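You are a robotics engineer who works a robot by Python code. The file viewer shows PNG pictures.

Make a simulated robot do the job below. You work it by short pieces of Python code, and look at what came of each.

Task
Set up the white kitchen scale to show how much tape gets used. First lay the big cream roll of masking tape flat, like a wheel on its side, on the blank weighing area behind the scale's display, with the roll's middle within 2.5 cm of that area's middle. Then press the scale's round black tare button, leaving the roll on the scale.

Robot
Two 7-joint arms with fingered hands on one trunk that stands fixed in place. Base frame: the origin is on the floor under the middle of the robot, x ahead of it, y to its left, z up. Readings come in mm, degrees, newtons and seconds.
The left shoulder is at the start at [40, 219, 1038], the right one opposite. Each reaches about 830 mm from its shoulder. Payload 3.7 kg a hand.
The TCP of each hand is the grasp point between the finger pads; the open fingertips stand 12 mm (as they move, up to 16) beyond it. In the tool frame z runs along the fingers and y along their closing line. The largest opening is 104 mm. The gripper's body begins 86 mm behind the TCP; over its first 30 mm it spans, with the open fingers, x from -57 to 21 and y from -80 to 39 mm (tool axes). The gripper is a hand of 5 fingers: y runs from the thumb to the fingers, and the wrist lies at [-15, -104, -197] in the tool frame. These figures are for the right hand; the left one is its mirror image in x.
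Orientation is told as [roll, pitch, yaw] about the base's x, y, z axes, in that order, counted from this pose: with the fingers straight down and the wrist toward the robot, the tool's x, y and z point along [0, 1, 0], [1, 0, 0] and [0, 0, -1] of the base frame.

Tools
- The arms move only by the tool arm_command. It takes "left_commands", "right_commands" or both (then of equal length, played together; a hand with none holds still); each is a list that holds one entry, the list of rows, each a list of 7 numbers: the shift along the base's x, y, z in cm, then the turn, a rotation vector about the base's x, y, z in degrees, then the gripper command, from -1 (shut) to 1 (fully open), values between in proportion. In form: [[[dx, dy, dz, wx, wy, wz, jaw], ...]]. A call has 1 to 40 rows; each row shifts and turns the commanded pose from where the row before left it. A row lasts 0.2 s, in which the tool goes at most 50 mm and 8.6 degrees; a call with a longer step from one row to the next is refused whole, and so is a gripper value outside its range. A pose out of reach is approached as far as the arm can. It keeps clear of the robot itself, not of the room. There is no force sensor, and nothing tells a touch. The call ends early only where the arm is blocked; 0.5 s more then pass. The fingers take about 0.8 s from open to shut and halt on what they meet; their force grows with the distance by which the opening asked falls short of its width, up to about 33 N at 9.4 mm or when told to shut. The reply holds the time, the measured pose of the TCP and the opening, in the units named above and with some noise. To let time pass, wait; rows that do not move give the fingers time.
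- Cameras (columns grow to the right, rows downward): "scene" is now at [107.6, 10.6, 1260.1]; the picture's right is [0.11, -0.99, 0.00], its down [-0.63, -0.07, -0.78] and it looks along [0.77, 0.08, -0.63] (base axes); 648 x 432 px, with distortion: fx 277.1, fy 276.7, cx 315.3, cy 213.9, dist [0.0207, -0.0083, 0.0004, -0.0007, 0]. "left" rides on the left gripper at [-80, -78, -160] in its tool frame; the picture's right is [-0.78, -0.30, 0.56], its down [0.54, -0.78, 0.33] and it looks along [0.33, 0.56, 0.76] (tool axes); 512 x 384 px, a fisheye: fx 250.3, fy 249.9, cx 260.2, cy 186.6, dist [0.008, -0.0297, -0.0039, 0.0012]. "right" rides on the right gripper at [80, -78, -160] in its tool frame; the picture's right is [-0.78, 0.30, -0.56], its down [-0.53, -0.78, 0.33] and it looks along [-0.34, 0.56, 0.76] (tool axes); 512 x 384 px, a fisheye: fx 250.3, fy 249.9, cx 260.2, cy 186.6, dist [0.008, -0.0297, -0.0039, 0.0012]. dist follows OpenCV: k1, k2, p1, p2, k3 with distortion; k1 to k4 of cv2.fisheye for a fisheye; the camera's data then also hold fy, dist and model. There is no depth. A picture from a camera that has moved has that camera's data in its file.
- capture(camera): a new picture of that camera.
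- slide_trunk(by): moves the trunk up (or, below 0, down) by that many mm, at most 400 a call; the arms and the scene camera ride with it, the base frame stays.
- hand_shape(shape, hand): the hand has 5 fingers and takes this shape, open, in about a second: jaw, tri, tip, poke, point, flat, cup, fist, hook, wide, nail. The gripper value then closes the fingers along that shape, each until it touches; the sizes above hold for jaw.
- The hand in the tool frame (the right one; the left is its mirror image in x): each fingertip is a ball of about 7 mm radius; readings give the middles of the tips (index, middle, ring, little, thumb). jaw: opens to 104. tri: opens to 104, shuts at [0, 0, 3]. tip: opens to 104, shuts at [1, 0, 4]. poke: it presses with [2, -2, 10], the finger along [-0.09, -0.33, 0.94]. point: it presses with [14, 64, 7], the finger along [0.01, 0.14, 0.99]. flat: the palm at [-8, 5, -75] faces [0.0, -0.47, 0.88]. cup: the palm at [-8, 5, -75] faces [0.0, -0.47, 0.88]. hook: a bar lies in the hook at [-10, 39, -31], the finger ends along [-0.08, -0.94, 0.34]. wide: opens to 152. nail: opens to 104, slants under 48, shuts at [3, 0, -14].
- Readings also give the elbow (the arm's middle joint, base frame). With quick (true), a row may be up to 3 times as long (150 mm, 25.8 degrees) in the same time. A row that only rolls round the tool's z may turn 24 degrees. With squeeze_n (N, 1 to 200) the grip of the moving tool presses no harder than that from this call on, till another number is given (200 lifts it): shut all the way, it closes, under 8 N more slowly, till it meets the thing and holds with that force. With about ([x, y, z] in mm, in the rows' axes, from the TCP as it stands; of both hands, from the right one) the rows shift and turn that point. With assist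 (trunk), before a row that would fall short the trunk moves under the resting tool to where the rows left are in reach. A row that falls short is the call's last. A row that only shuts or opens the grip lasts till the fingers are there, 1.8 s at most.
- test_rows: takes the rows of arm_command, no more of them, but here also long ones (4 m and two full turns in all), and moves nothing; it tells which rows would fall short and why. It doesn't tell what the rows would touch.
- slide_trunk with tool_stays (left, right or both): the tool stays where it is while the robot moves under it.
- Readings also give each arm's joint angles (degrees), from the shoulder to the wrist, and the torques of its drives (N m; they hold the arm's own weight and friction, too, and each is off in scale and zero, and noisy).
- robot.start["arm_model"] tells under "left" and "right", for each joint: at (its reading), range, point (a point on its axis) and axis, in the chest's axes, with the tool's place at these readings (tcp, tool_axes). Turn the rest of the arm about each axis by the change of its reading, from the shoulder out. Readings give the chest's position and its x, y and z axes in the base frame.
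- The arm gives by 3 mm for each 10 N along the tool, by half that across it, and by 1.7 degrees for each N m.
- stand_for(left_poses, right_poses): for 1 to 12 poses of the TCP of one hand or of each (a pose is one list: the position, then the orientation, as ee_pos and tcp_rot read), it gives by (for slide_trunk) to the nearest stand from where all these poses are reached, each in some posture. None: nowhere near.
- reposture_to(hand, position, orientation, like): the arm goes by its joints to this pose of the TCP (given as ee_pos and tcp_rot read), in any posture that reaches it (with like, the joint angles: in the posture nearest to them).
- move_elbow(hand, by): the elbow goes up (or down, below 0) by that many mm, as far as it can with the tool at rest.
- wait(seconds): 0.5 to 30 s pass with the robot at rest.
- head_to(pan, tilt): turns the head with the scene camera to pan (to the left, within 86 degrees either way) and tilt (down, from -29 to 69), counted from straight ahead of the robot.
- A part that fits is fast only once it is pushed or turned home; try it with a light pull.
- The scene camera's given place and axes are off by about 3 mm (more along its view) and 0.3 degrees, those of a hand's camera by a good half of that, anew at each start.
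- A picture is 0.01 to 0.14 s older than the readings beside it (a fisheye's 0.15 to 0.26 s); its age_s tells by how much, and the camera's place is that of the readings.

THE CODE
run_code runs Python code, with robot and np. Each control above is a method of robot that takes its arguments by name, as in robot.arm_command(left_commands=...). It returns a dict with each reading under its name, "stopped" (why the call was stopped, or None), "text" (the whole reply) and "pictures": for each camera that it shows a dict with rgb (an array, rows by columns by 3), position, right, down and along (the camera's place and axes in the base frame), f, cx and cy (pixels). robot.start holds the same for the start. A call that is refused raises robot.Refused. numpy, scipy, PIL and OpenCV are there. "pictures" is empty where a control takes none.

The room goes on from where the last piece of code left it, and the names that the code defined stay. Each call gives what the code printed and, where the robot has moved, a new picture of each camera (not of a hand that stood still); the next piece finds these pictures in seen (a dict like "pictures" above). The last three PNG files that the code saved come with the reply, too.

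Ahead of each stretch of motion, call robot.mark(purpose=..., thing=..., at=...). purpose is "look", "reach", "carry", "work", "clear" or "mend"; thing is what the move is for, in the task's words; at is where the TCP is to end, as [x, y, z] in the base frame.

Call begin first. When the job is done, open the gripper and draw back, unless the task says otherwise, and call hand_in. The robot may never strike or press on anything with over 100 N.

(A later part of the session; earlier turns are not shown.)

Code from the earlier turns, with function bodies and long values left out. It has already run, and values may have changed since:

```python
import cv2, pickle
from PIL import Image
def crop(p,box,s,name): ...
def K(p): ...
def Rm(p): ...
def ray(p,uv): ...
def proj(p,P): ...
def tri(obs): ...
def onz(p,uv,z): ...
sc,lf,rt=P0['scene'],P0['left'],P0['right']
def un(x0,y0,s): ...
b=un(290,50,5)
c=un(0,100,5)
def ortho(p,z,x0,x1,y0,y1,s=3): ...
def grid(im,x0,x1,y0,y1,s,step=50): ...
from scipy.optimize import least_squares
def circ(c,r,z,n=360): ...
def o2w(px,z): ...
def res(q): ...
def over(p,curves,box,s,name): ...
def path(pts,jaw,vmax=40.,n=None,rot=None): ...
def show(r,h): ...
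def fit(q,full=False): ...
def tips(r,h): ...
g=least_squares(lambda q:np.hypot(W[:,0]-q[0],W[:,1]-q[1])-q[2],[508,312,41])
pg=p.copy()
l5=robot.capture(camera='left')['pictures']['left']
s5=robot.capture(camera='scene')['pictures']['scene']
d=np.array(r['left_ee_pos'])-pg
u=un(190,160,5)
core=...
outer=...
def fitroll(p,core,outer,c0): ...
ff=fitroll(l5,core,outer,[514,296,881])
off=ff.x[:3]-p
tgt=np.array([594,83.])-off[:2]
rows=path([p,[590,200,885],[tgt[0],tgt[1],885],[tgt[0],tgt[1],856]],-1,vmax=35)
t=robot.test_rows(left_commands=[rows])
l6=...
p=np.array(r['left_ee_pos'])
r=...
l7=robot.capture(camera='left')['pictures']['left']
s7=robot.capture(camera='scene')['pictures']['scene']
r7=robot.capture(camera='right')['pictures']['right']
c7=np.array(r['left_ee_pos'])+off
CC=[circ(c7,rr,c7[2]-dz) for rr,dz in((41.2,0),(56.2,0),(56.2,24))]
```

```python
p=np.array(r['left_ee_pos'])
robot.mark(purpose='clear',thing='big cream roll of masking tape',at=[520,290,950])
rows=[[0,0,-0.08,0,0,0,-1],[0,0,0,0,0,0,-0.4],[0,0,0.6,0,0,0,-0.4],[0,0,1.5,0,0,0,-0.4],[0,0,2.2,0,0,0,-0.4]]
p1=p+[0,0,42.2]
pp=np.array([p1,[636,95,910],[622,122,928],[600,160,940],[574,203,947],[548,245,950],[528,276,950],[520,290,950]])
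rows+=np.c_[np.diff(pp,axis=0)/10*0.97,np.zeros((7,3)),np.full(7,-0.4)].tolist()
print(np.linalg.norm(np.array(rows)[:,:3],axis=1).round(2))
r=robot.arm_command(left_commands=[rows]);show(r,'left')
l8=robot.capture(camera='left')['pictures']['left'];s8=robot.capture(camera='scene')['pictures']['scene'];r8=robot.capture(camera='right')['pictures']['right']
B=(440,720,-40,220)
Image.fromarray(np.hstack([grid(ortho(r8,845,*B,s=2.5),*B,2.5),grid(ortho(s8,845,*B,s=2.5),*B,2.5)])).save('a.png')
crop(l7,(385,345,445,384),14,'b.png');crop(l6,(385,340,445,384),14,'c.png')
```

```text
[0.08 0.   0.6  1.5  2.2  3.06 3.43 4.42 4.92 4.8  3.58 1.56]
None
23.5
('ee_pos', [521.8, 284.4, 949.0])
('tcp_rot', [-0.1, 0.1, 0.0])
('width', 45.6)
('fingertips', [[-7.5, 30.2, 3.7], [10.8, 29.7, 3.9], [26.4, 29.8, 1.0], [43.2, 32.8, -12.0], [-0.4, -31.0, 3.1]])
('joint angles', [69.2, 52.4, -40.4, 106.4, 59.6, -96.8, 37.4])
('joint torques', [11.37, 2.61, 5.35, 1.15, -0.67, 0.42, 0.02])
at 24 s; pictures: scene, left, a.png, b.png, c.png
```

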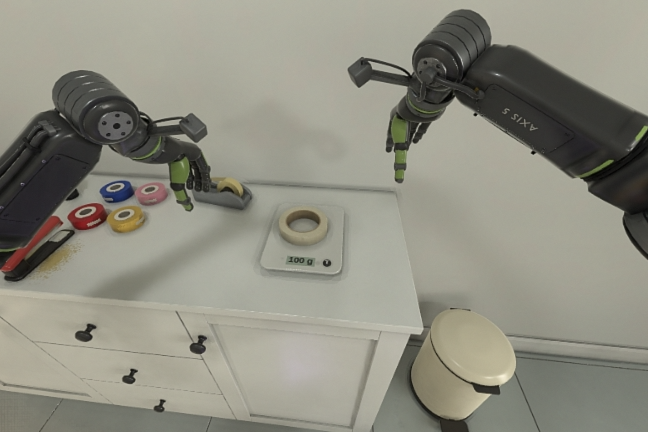

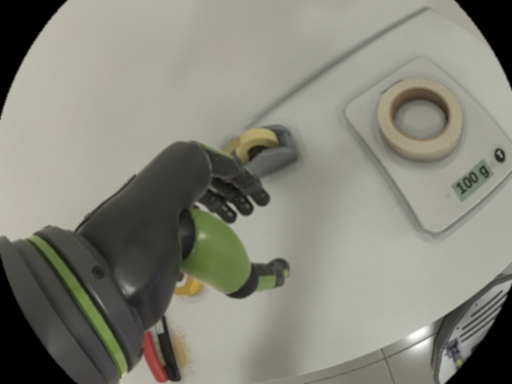

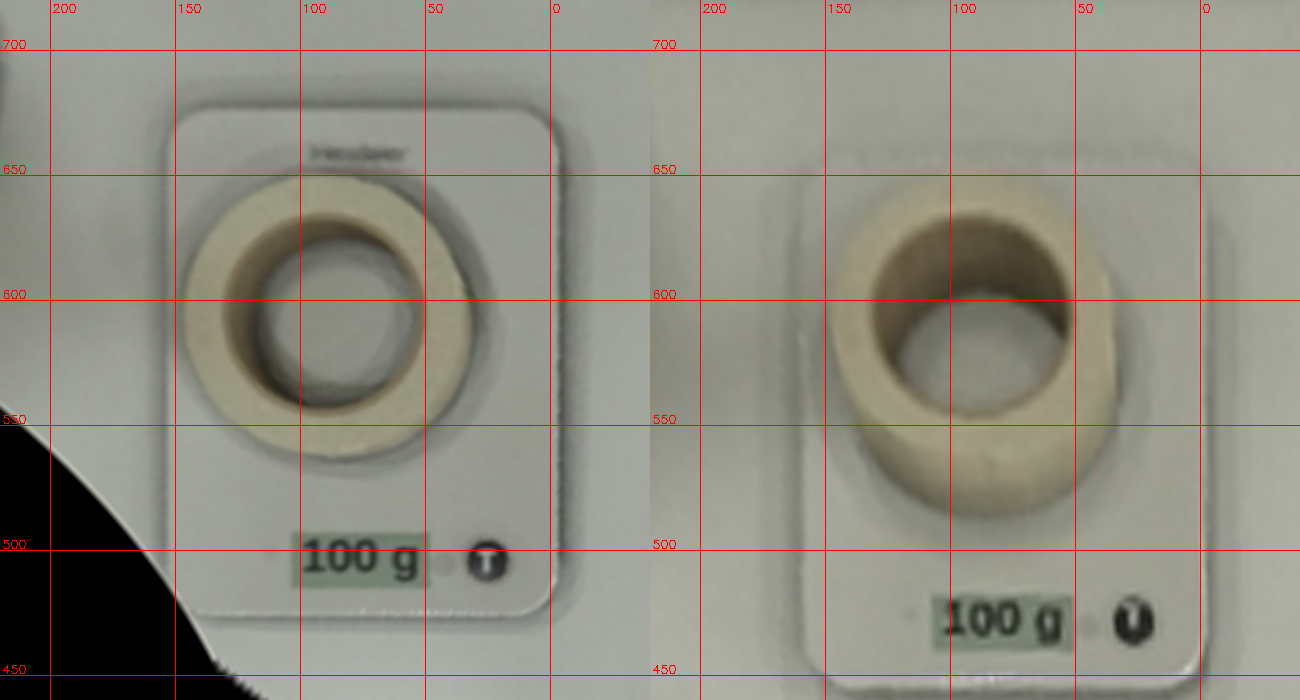

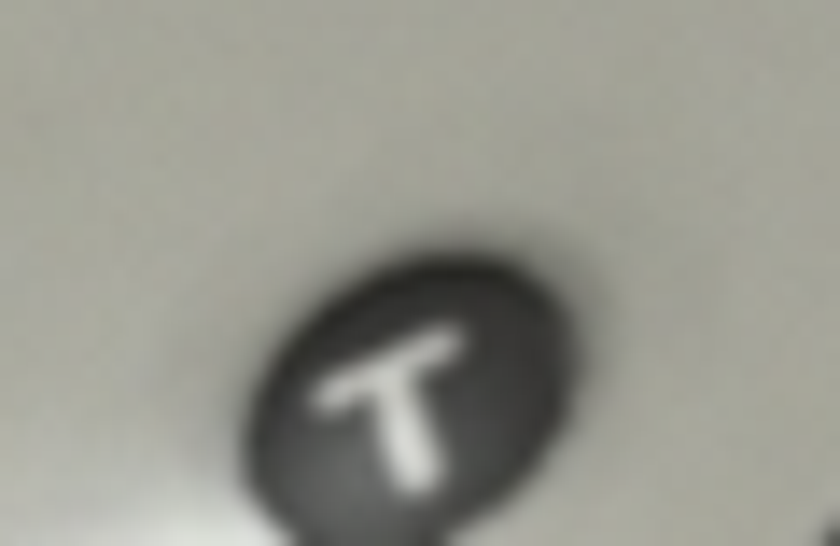

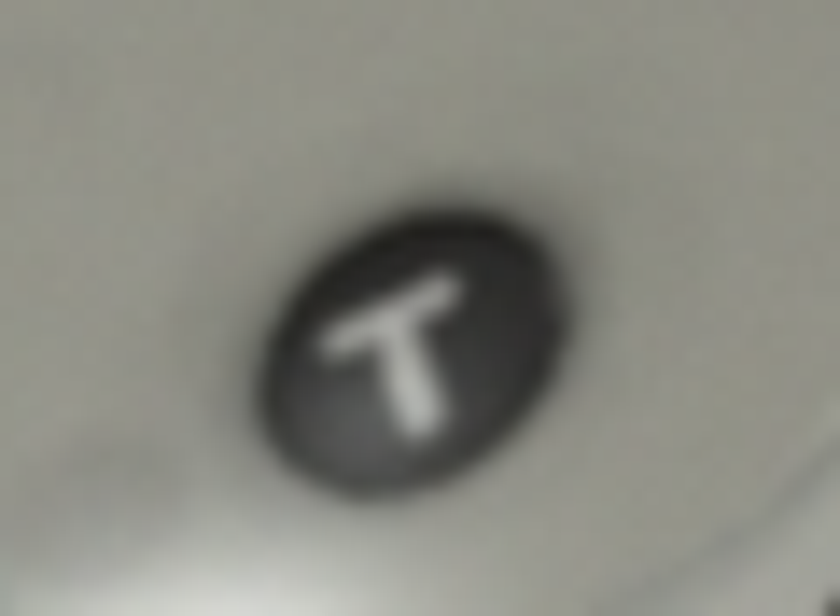

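```python
Bt,e=tri([(l6,un(385,340,14)(410,355)),(l7,un(385,345,14)(408,408)),(rt,c(375,903)),(lf,b(943,413))]);print(Bt,e)
print(onz(l6,un(385,340,14)(410,355),823),onz(rt,c(375,903),823))
robot.mark(purpose='reach',thing="scale's round black tare button",at=[495,26,850])
r=robot.hand_shape(shape='poke',hand='right');show(r,'right')
p=np.array(r['right_ee_pos'])
rows=path([p,[495,26,950],[495,26,852]],1)
t=robot.test_rows(right_commands=[rows]);print(t['text'])
if 'every row' in t['text']:
    r=robot.arm_command(right_commands=[rows]);show(r,'right');print(tips(r,'right').round(1))
    r9=robot.capture(camera='right')['pictures']['right'];s9=robot.capture(camera='scene')['pictures']['scene'];l9=robot.capture(camera='left')['pictures']['left']
    tp=np.array(r['right_ee_pos'])+[-2,2,-10]
    over(r9,[[Bt],[tp]],(180,180,340,340),6,'a.png');over(l9,[[Bt],[tp]],(412,80,512,200),8,'b.png');over(s9,[[Bt],[tp]],(270,190,380,290),8,'c.png')
```

```text
[493.6  27.7 820.3] [array([-0.6,  0.4]), array([-0.7,  0.3]), array([ 0.6, -0.7]), array([0.7, 0.3])]
[[494.60911569  26.88252766 823.        ]] [[492.53375173  27.69174861 823.        ]]
None
25.1
('ee_pos', [600.3, -90.6, 1001.5])
('tcp_rot', [-0.1, 0.1, 0.0])
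('width', 0.0)
('fingertips', [[2.4, -4.4, 2.1], [-9.1, -4.5, -42.0], [-24.8, -7.1, -52.0], [-38.4, -8.0, -56.7], [16.1, 4.5, -36.4]])
('joint angles', [98.7, 23.5, -72.9, 79.7, -116.3, 90.0, -127.7])
('joint torques', [18.88, 1.29, 5.46, 0.47, -0.8, -0.29, -0.18])
every row is in reach
right fingertips at the last pose, as now bent (base frame): [[490.0, 27.0, 851.0], [490.0, 15.0, 895.0], [487.0, -1.0, 905.0], [485.0, -14.0, 909.0], [499.0, 40.0, 890.0]]
None
28.1
('ee_pos', [494.1, 24.3, 852.8])
('tcp_rot', [-0.1, 0.1, 0.0])
('width', 0.0)
('fingertips', [[4.6, -6.5, 0.4], [-9.7, -3.9, -47.0], [-24.9, -6.5, -55.5], [-37.2, -9.5, -60.7], [14.9, 2.4, -36.0]])
('joint angles', [85.1, 14.9, -83.3, 101.9, -130.5, 92.9, -96.5])
('joint torques', [17.26, 0.98, 6.35, 1.09, -0.85, -0.01, -0.13])
[[ 4.876e+02  2.890e+01  8.524e+02]
 [ 4.903e+02  1.470e+01  8.998e+02]
 [ 4.877e+02 -5.000e-01  9.084e+02]
 [ 4.847e+02 -1.280e+01  9.136e+02]
 [ 4.966e+02  3.930e+01  8.888e+02]]
at 28 s; pictures: scene, right, a.png, b.png, c.png
```

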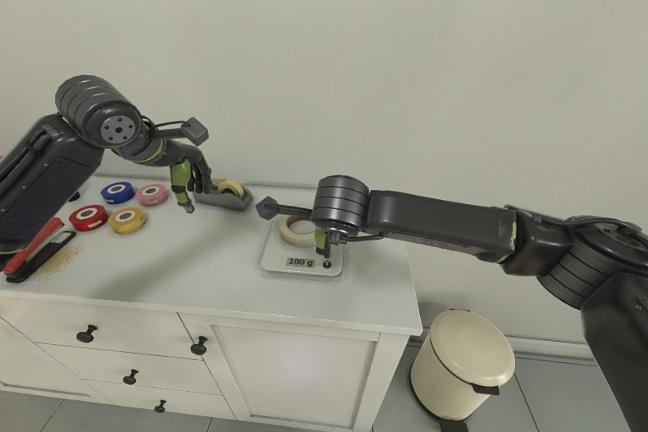

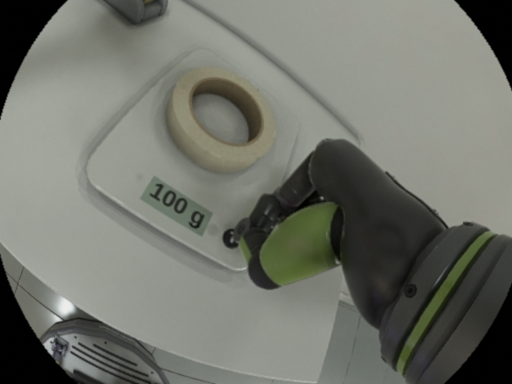

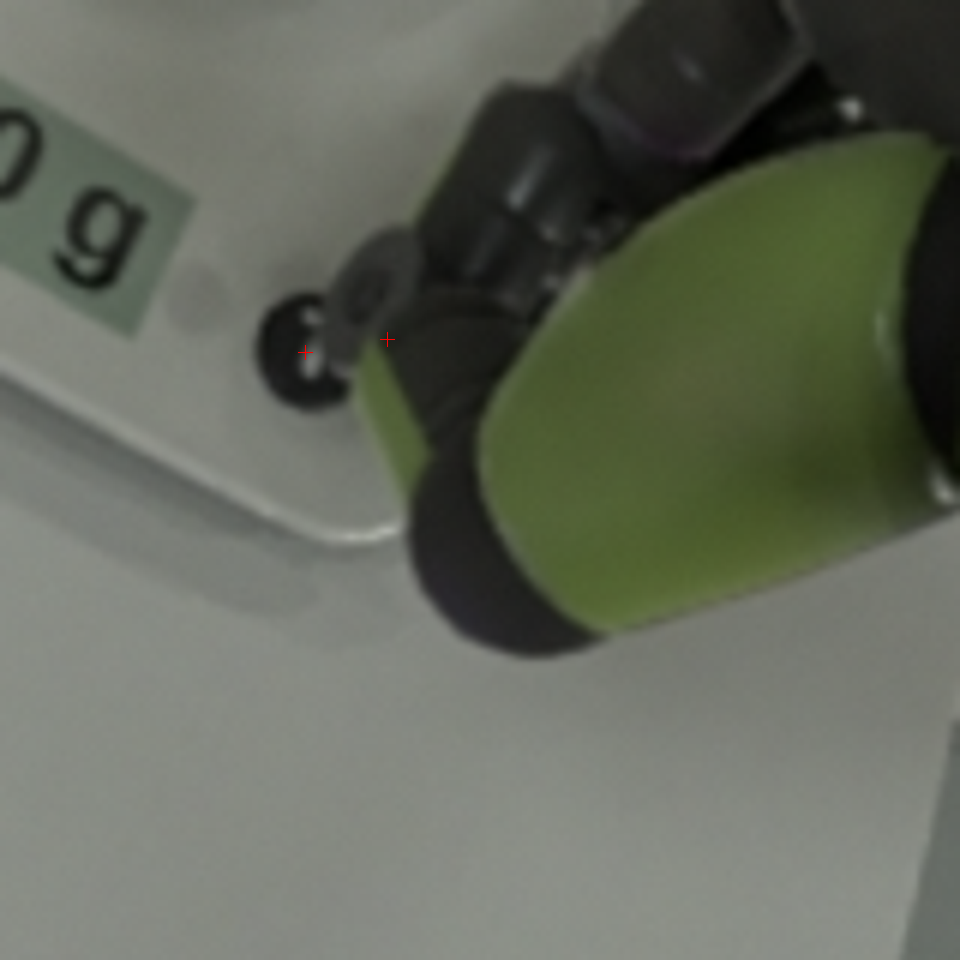

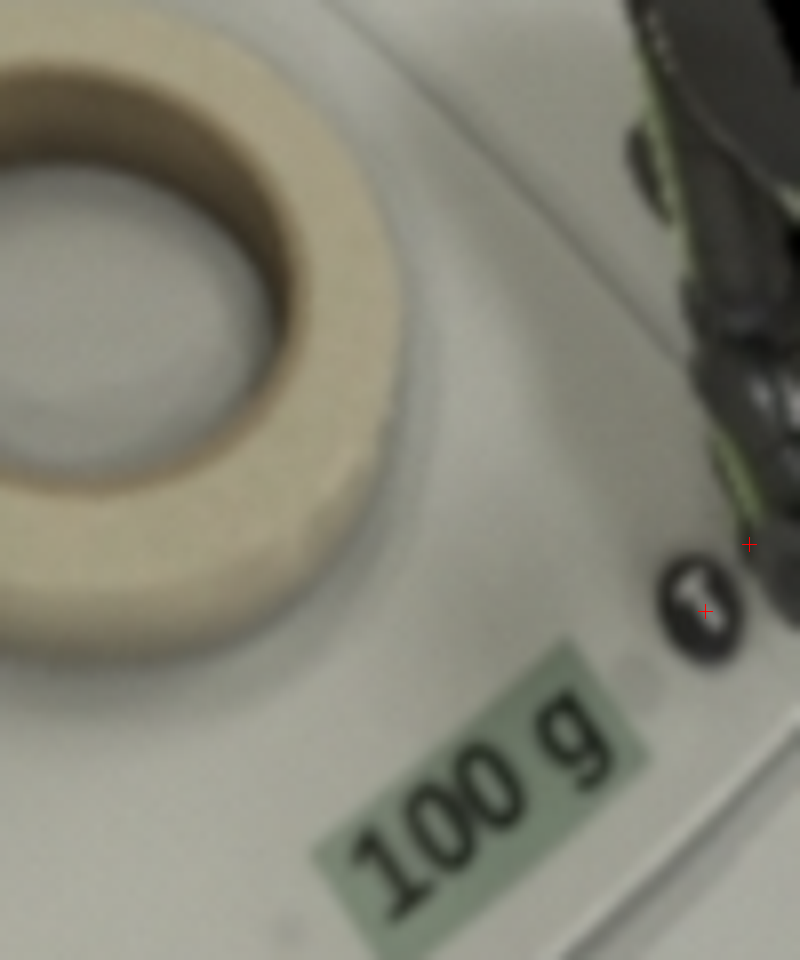

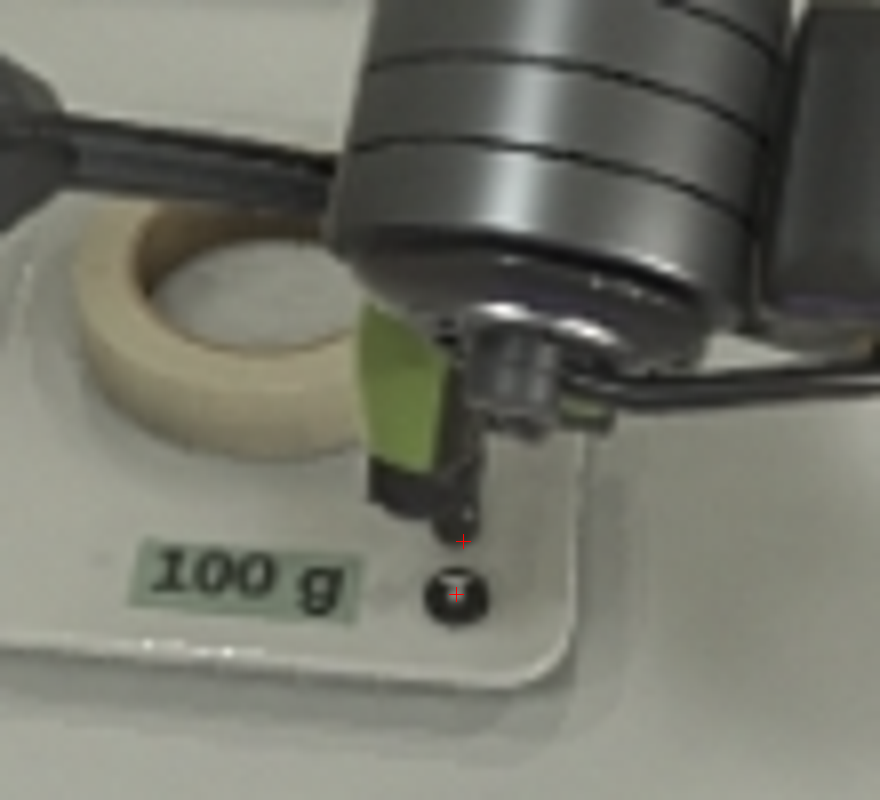

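```python
print(tri([(s9,un(270,190,8)(456,523)),(l9,un(412,80,8)(795,572))]))
T=tips(r,'right')
print((proj(l9,T)-[412,80]+.5)*8,(proj(s9,T)-[270,190]+.5)*8)
over(l9,[[t] for t in T],(462,100,512,180),14,'b.png');over(s9,[[t] for t in T],(305,235,345,275),20,'c.png')
```

```text
(array([483.1,  29.2, 856.8]), [array([-0.7,  0.7]), array([ 0.2, -1.8])])
[[772.99001754 546.67774196]
 [882.72348166 296.93465167]
 [945.90051747 223.2839525 ]
 [992.29757119 178.7234726 ]
 [757.90991532 396.25683208]] [[453.3965559  527.89177632]
 [518.99440701 388.37602544]
 [584.91681968 374.59590665]
 [639.29613264 371.05918384]
 [417.66682298 395.68626092]]
at 28 s; pictures: b.png, c.png
```

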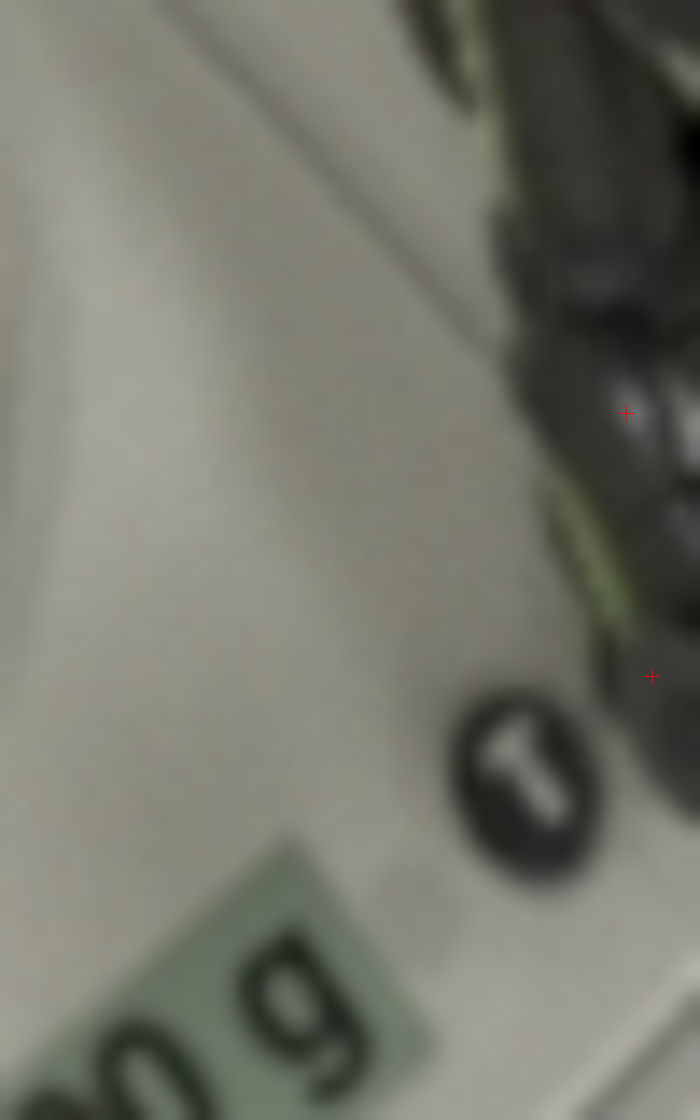

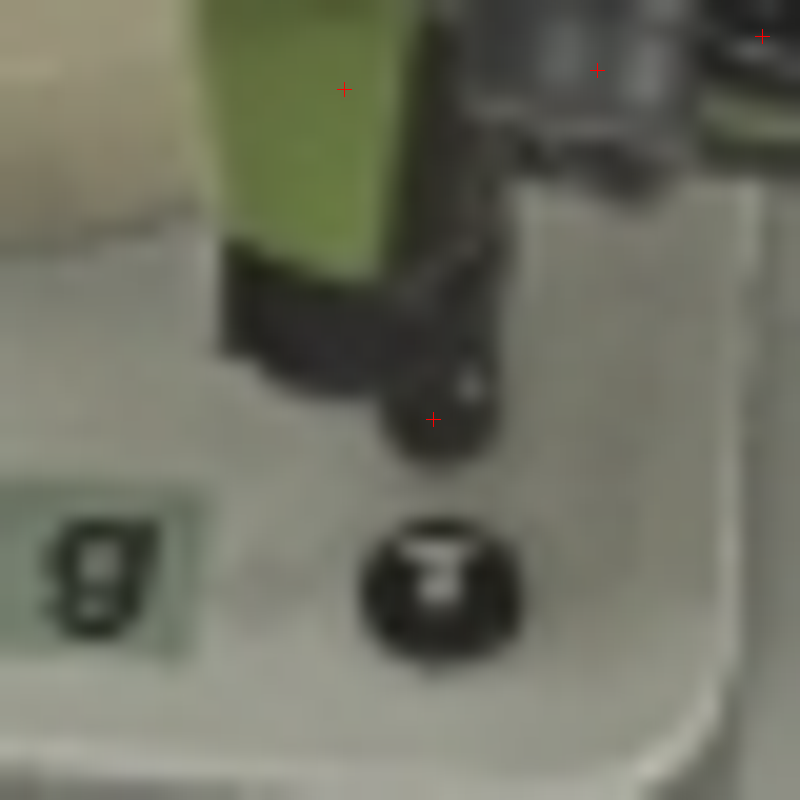

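```python
robot.mark(purpose='work',thing="scale's round black tare button",at=[499,23,825])
r=robot.arm_command(right_commands=[[[0.3,-0.06,-0.8,0,0,0,1],[0.17,-0.04,-0.9,0,0,0,1],[0,0,-0.5,0,0,0,1],[0,0,-0.35,0,0,0,1],[0,0,-0.25,0,0,0,1]]]);rp=r
robot.mark(purpose='clear',thing="scale's round black tare button",at=[499,23,860])
r=robot.arm_command(right_commands=[[[0,0,0.8,0,0,0,1],[0,0,1.5,0,0,0,1],[0,0,1.2,0,0,0,1]]])
show(rp,'right');print(tips(rp,'right').round(1));show(r,'right');print(rp['pictures'].keys())
if 'scene' in rp['pictures']: crop(rp['pictures']['scene'],(270,190,380,290),8,'a.png')
if 'right' in rp['pictures']: crop(rp['pictures']['right'],(100,160,340,340),4,'b.png')
```

```text
None
29.5
('ee_pos', [498.2, 23.2, 827.2])
('tcp_rot', [0.0, 0.1, 0.0])
('width', 0.0)
('fingertips', [[3.0, -6.6, -0.2], [-9.7, -3.9, -47.0], [-24.9, -6.5, -55.5], [-37.2, -9.5, -60.7], [14.9, 2.4, -36.0]])
('joint angles', [83.6, 15.1, -84.8, 101.0, -132.2, 90.9, -96.4])
('joint torques', [15.23, 1.51, 5.51, 1.38, -0.8, 0.18, -0.08])
[[491.6  26.2 827.4]
 [494.4  13.5 874.2]
 [491.8  -1.7 882.7]
 [488.8 -14.  887.9]
 [500.7  38.1 863.2]]
None
30.6
('ee_pos', [499.9, 21.7, 861.4])
('tcp_rot', [-0.1, 0.2, 0.0])
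('width', 0.0)
('fingertips', [[1.9, -0.2, 2.5], [-9.7, -3.9, -47.0], [-24.9, -6.5, -55.5], [-37.2, -9.5, -60.7], [5.9, -2.8, -40.8]])
('joint angles', [87.1, 15.0, -82.4, 100.9, -128.4, 93.2, -97.9])
('joint torques', [17.64, 0.67, 6.37, 0.52, -0.92, 0.05, -0.16])
dict_keys([])
at 31 s; pictures: scene, right
```

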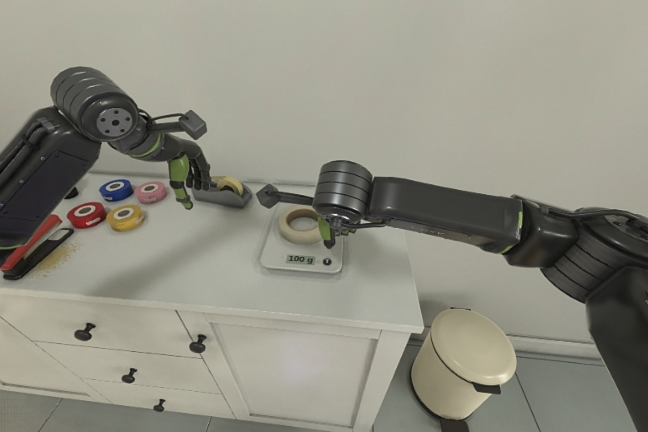

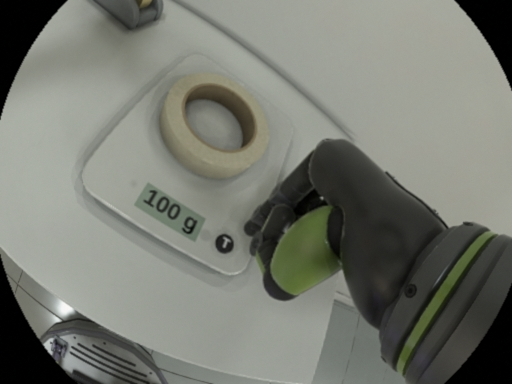

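```python
r=robot.wait(seconds=1.5);show(r,'right');print(tips(r,'right').round(1))
r10=robot.capture(camera='right')['pictures']['right'];s10=robot.capture(camera='scene')['pictures']['scene']
T=tips(r,'right')
over(r10,[[Bt],[T[0]]],(120,160,320,310),5,'a.png');over(s10,[[Bt],[T[0]]],(270,190,380,290),8,'c.png')
```

```text
None
32.1
('ee_pos', [499.8, 21.8, 861.4])
('tcp_rot', [-0.1, 0.1, 0.0])
('width', 0.0)
('fingertips', [[3.6, 1.4, 3.5], [-9.7, -3.9, -47.0], [-24.9, -6.5, -55.5], [-37.2, -9.5, -60.7], [5.9, -2.8, -40.8]])
('joint angles', [87.1, 15.0, -82.4, 100.9, -128.4, 93.2, -97.9])
('joint torques', [16.62, 1.04, 6.37, 1.14, -0.94, -0.03, -0.1])
[[501.2  25.4 857.9]
 [496.   12.2 908.4]
 [493.4  -3.  917. ]
 [490.4 -15.3 922.2]
 [497.1  27.8 902.2]]
at 32 s; pictures: scene, a.png, c.png
```

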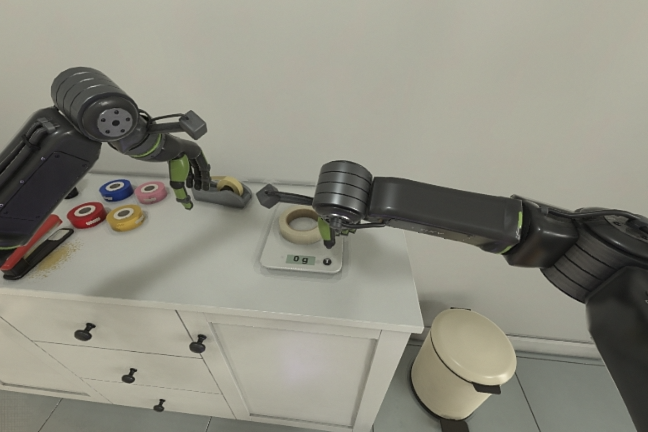

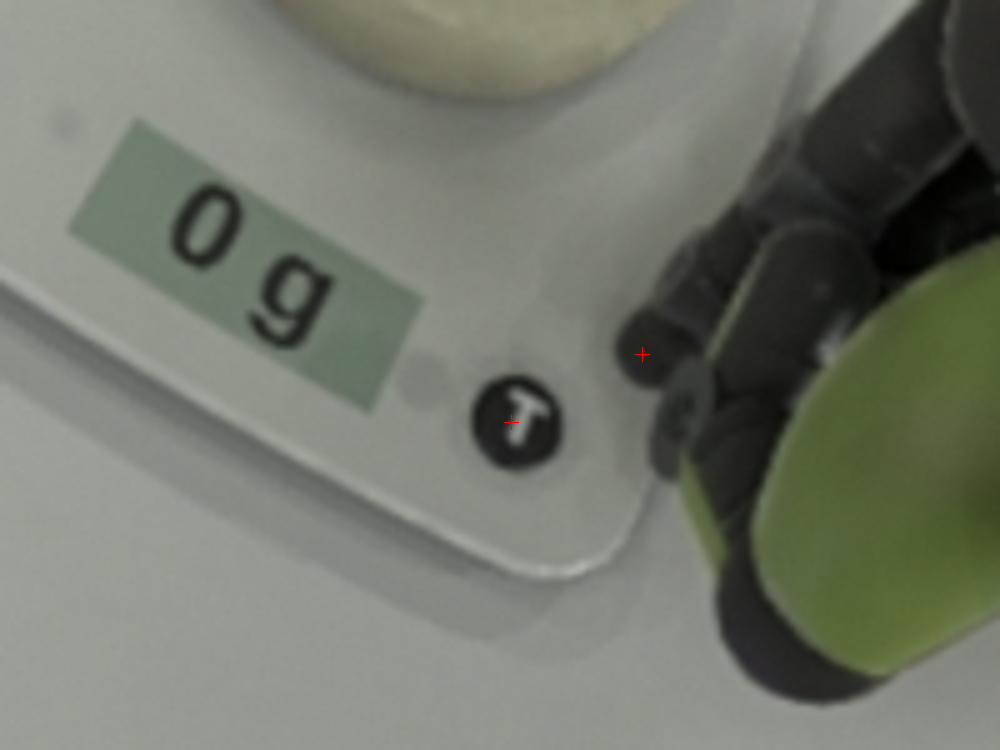

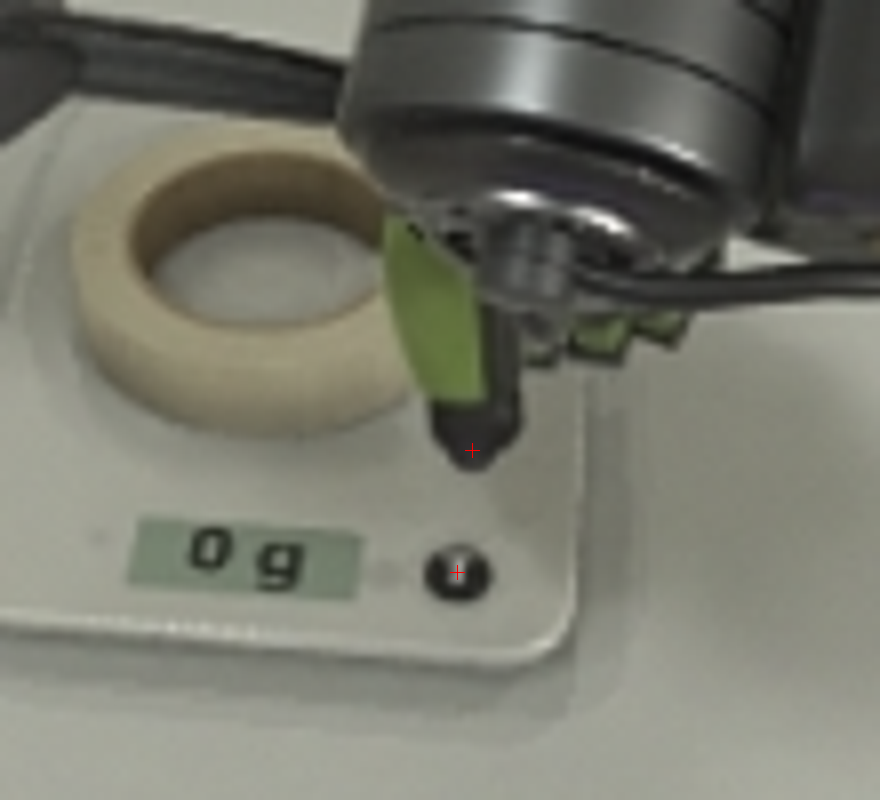

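```python
p=np.array(r['right_ee_pos'])
robot.mark(purpose='clear',thing="scale's round black tare button",at=[490,-120,970])
rows=path([p,[497,5,950],[490,-120,970]],1)
t=robot.test_rows(right_commands=[rows]);print(t['text'])
if 'every row' in t['text']:
    r=robot.arm_command(right_commands=[rows])
    r=robot.hand_shape(shape='jaw',hand='right');show(r,'right')
rf=robot.capture(camera='right')['pictures']['right'];sf=robot.capture(camera='scene')['pictures']['scene'];lff=robot.capture(camera='left')['pictures']['left']
B=(440,720,-40,220)
Image.fromarray(np.hstack([grid(ortho(lff,845,*B,s=2.5),*B,2.5),grid(ortho(lff,821,*B,s=2.5),*B,2.5)])).save('a.png')
Image.fromarray(np.vstack([cv2.resize(x['rgb'][130:320,0:440],None,fx=2.5,fy=2.5,interpolation=cv2.INTER_CUBIC) for x in(sc,sf)])).save('b.png')
```

```text
every row is in reach
right fingertips at the last pose, as now bent (base frame): [[490.0, -115.0, 966.0], [485.0, -127.0, 1016.0], [482.0, -143.0, 1024.0], [480.0, -155.0, 1030.0], [486.0, -112.0, 1010.0]]
None
35.1
('ee_pos', [490.7, -119.2, 970.1])
('tcp_rot', [-0.1, 0.2, 0.0])
('width', 96.2)
('fingertips', [[5.3, 53.0, 4.0], [-10.2, 52.0, 5.1], [-26.8, 51.0, 1.8], [-42.6, 47.8, -14.9], [0.5, -57.5, 1.9]])
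('joint angles', [95.7, 37.5, -70.6, 110.8, -113.1, 97.7, -112.5])
('joint torques', [15.5, 0.18, 5.38, -0.47, -0.98, -0.19, -0.12])
at 35 s; pictures: scene, right, a.png, b.png
```

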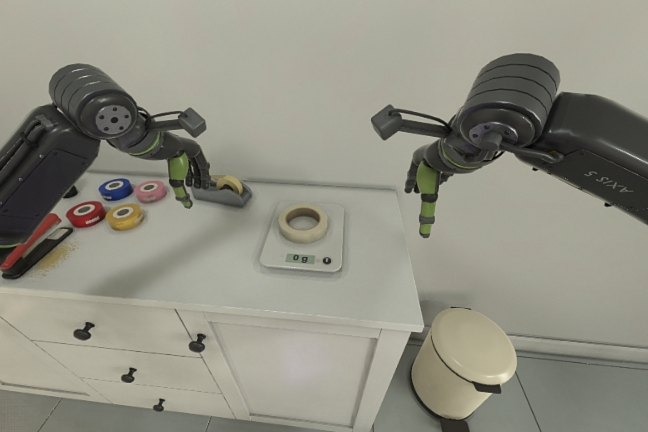

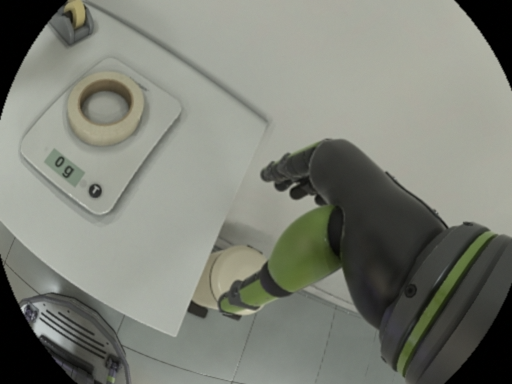

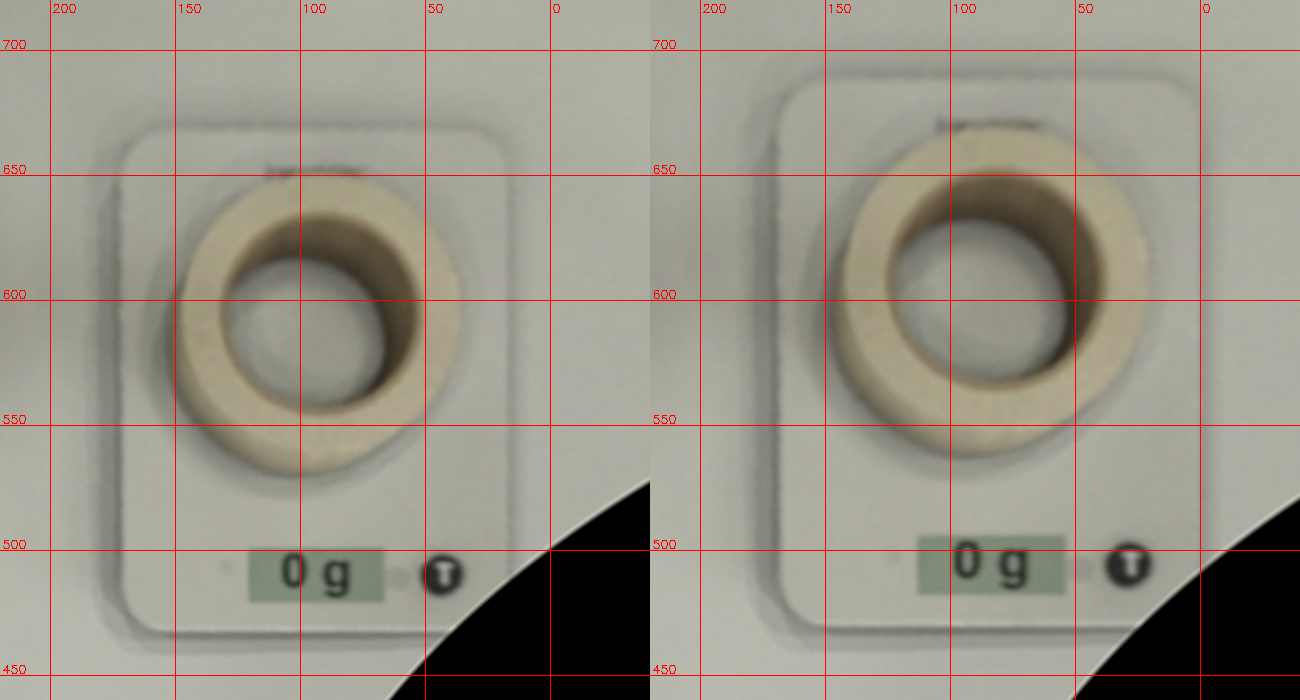

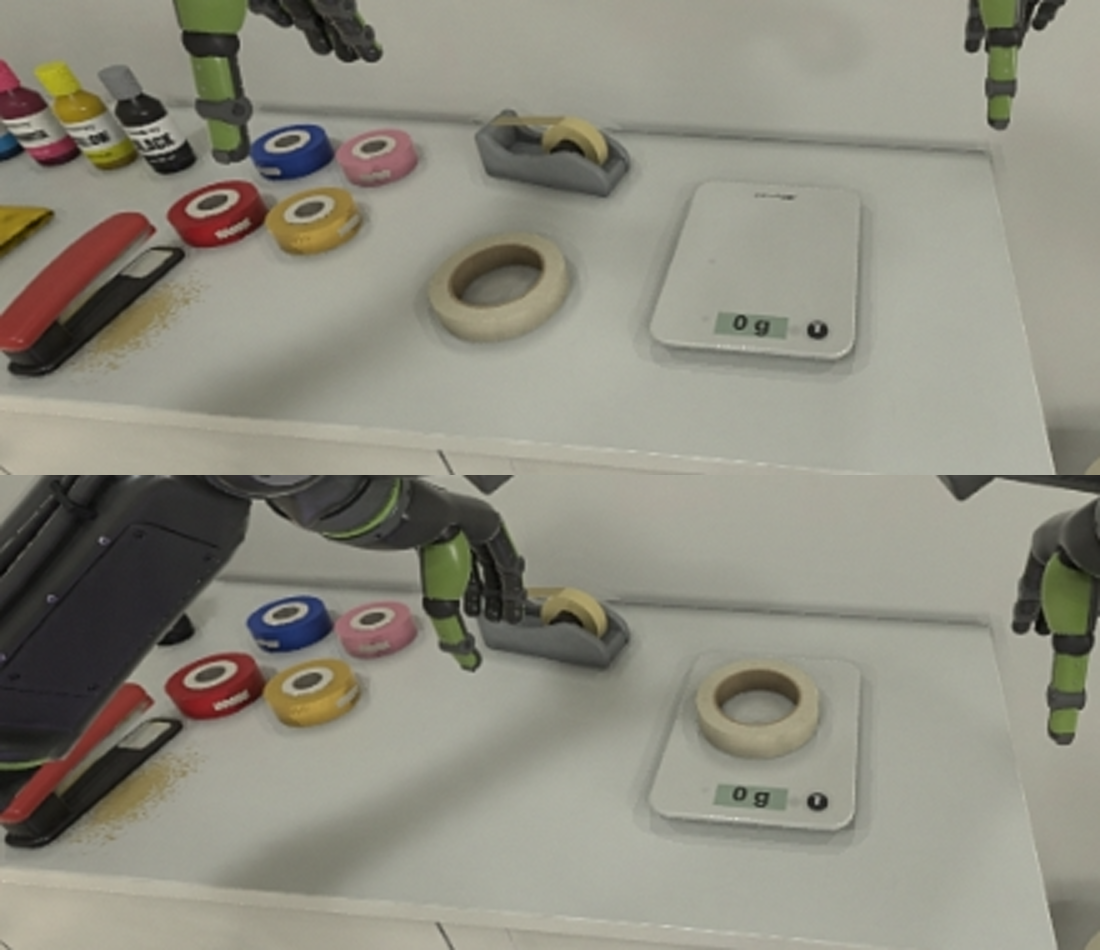

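Request:
hand_in()

```text
Handed in.
```

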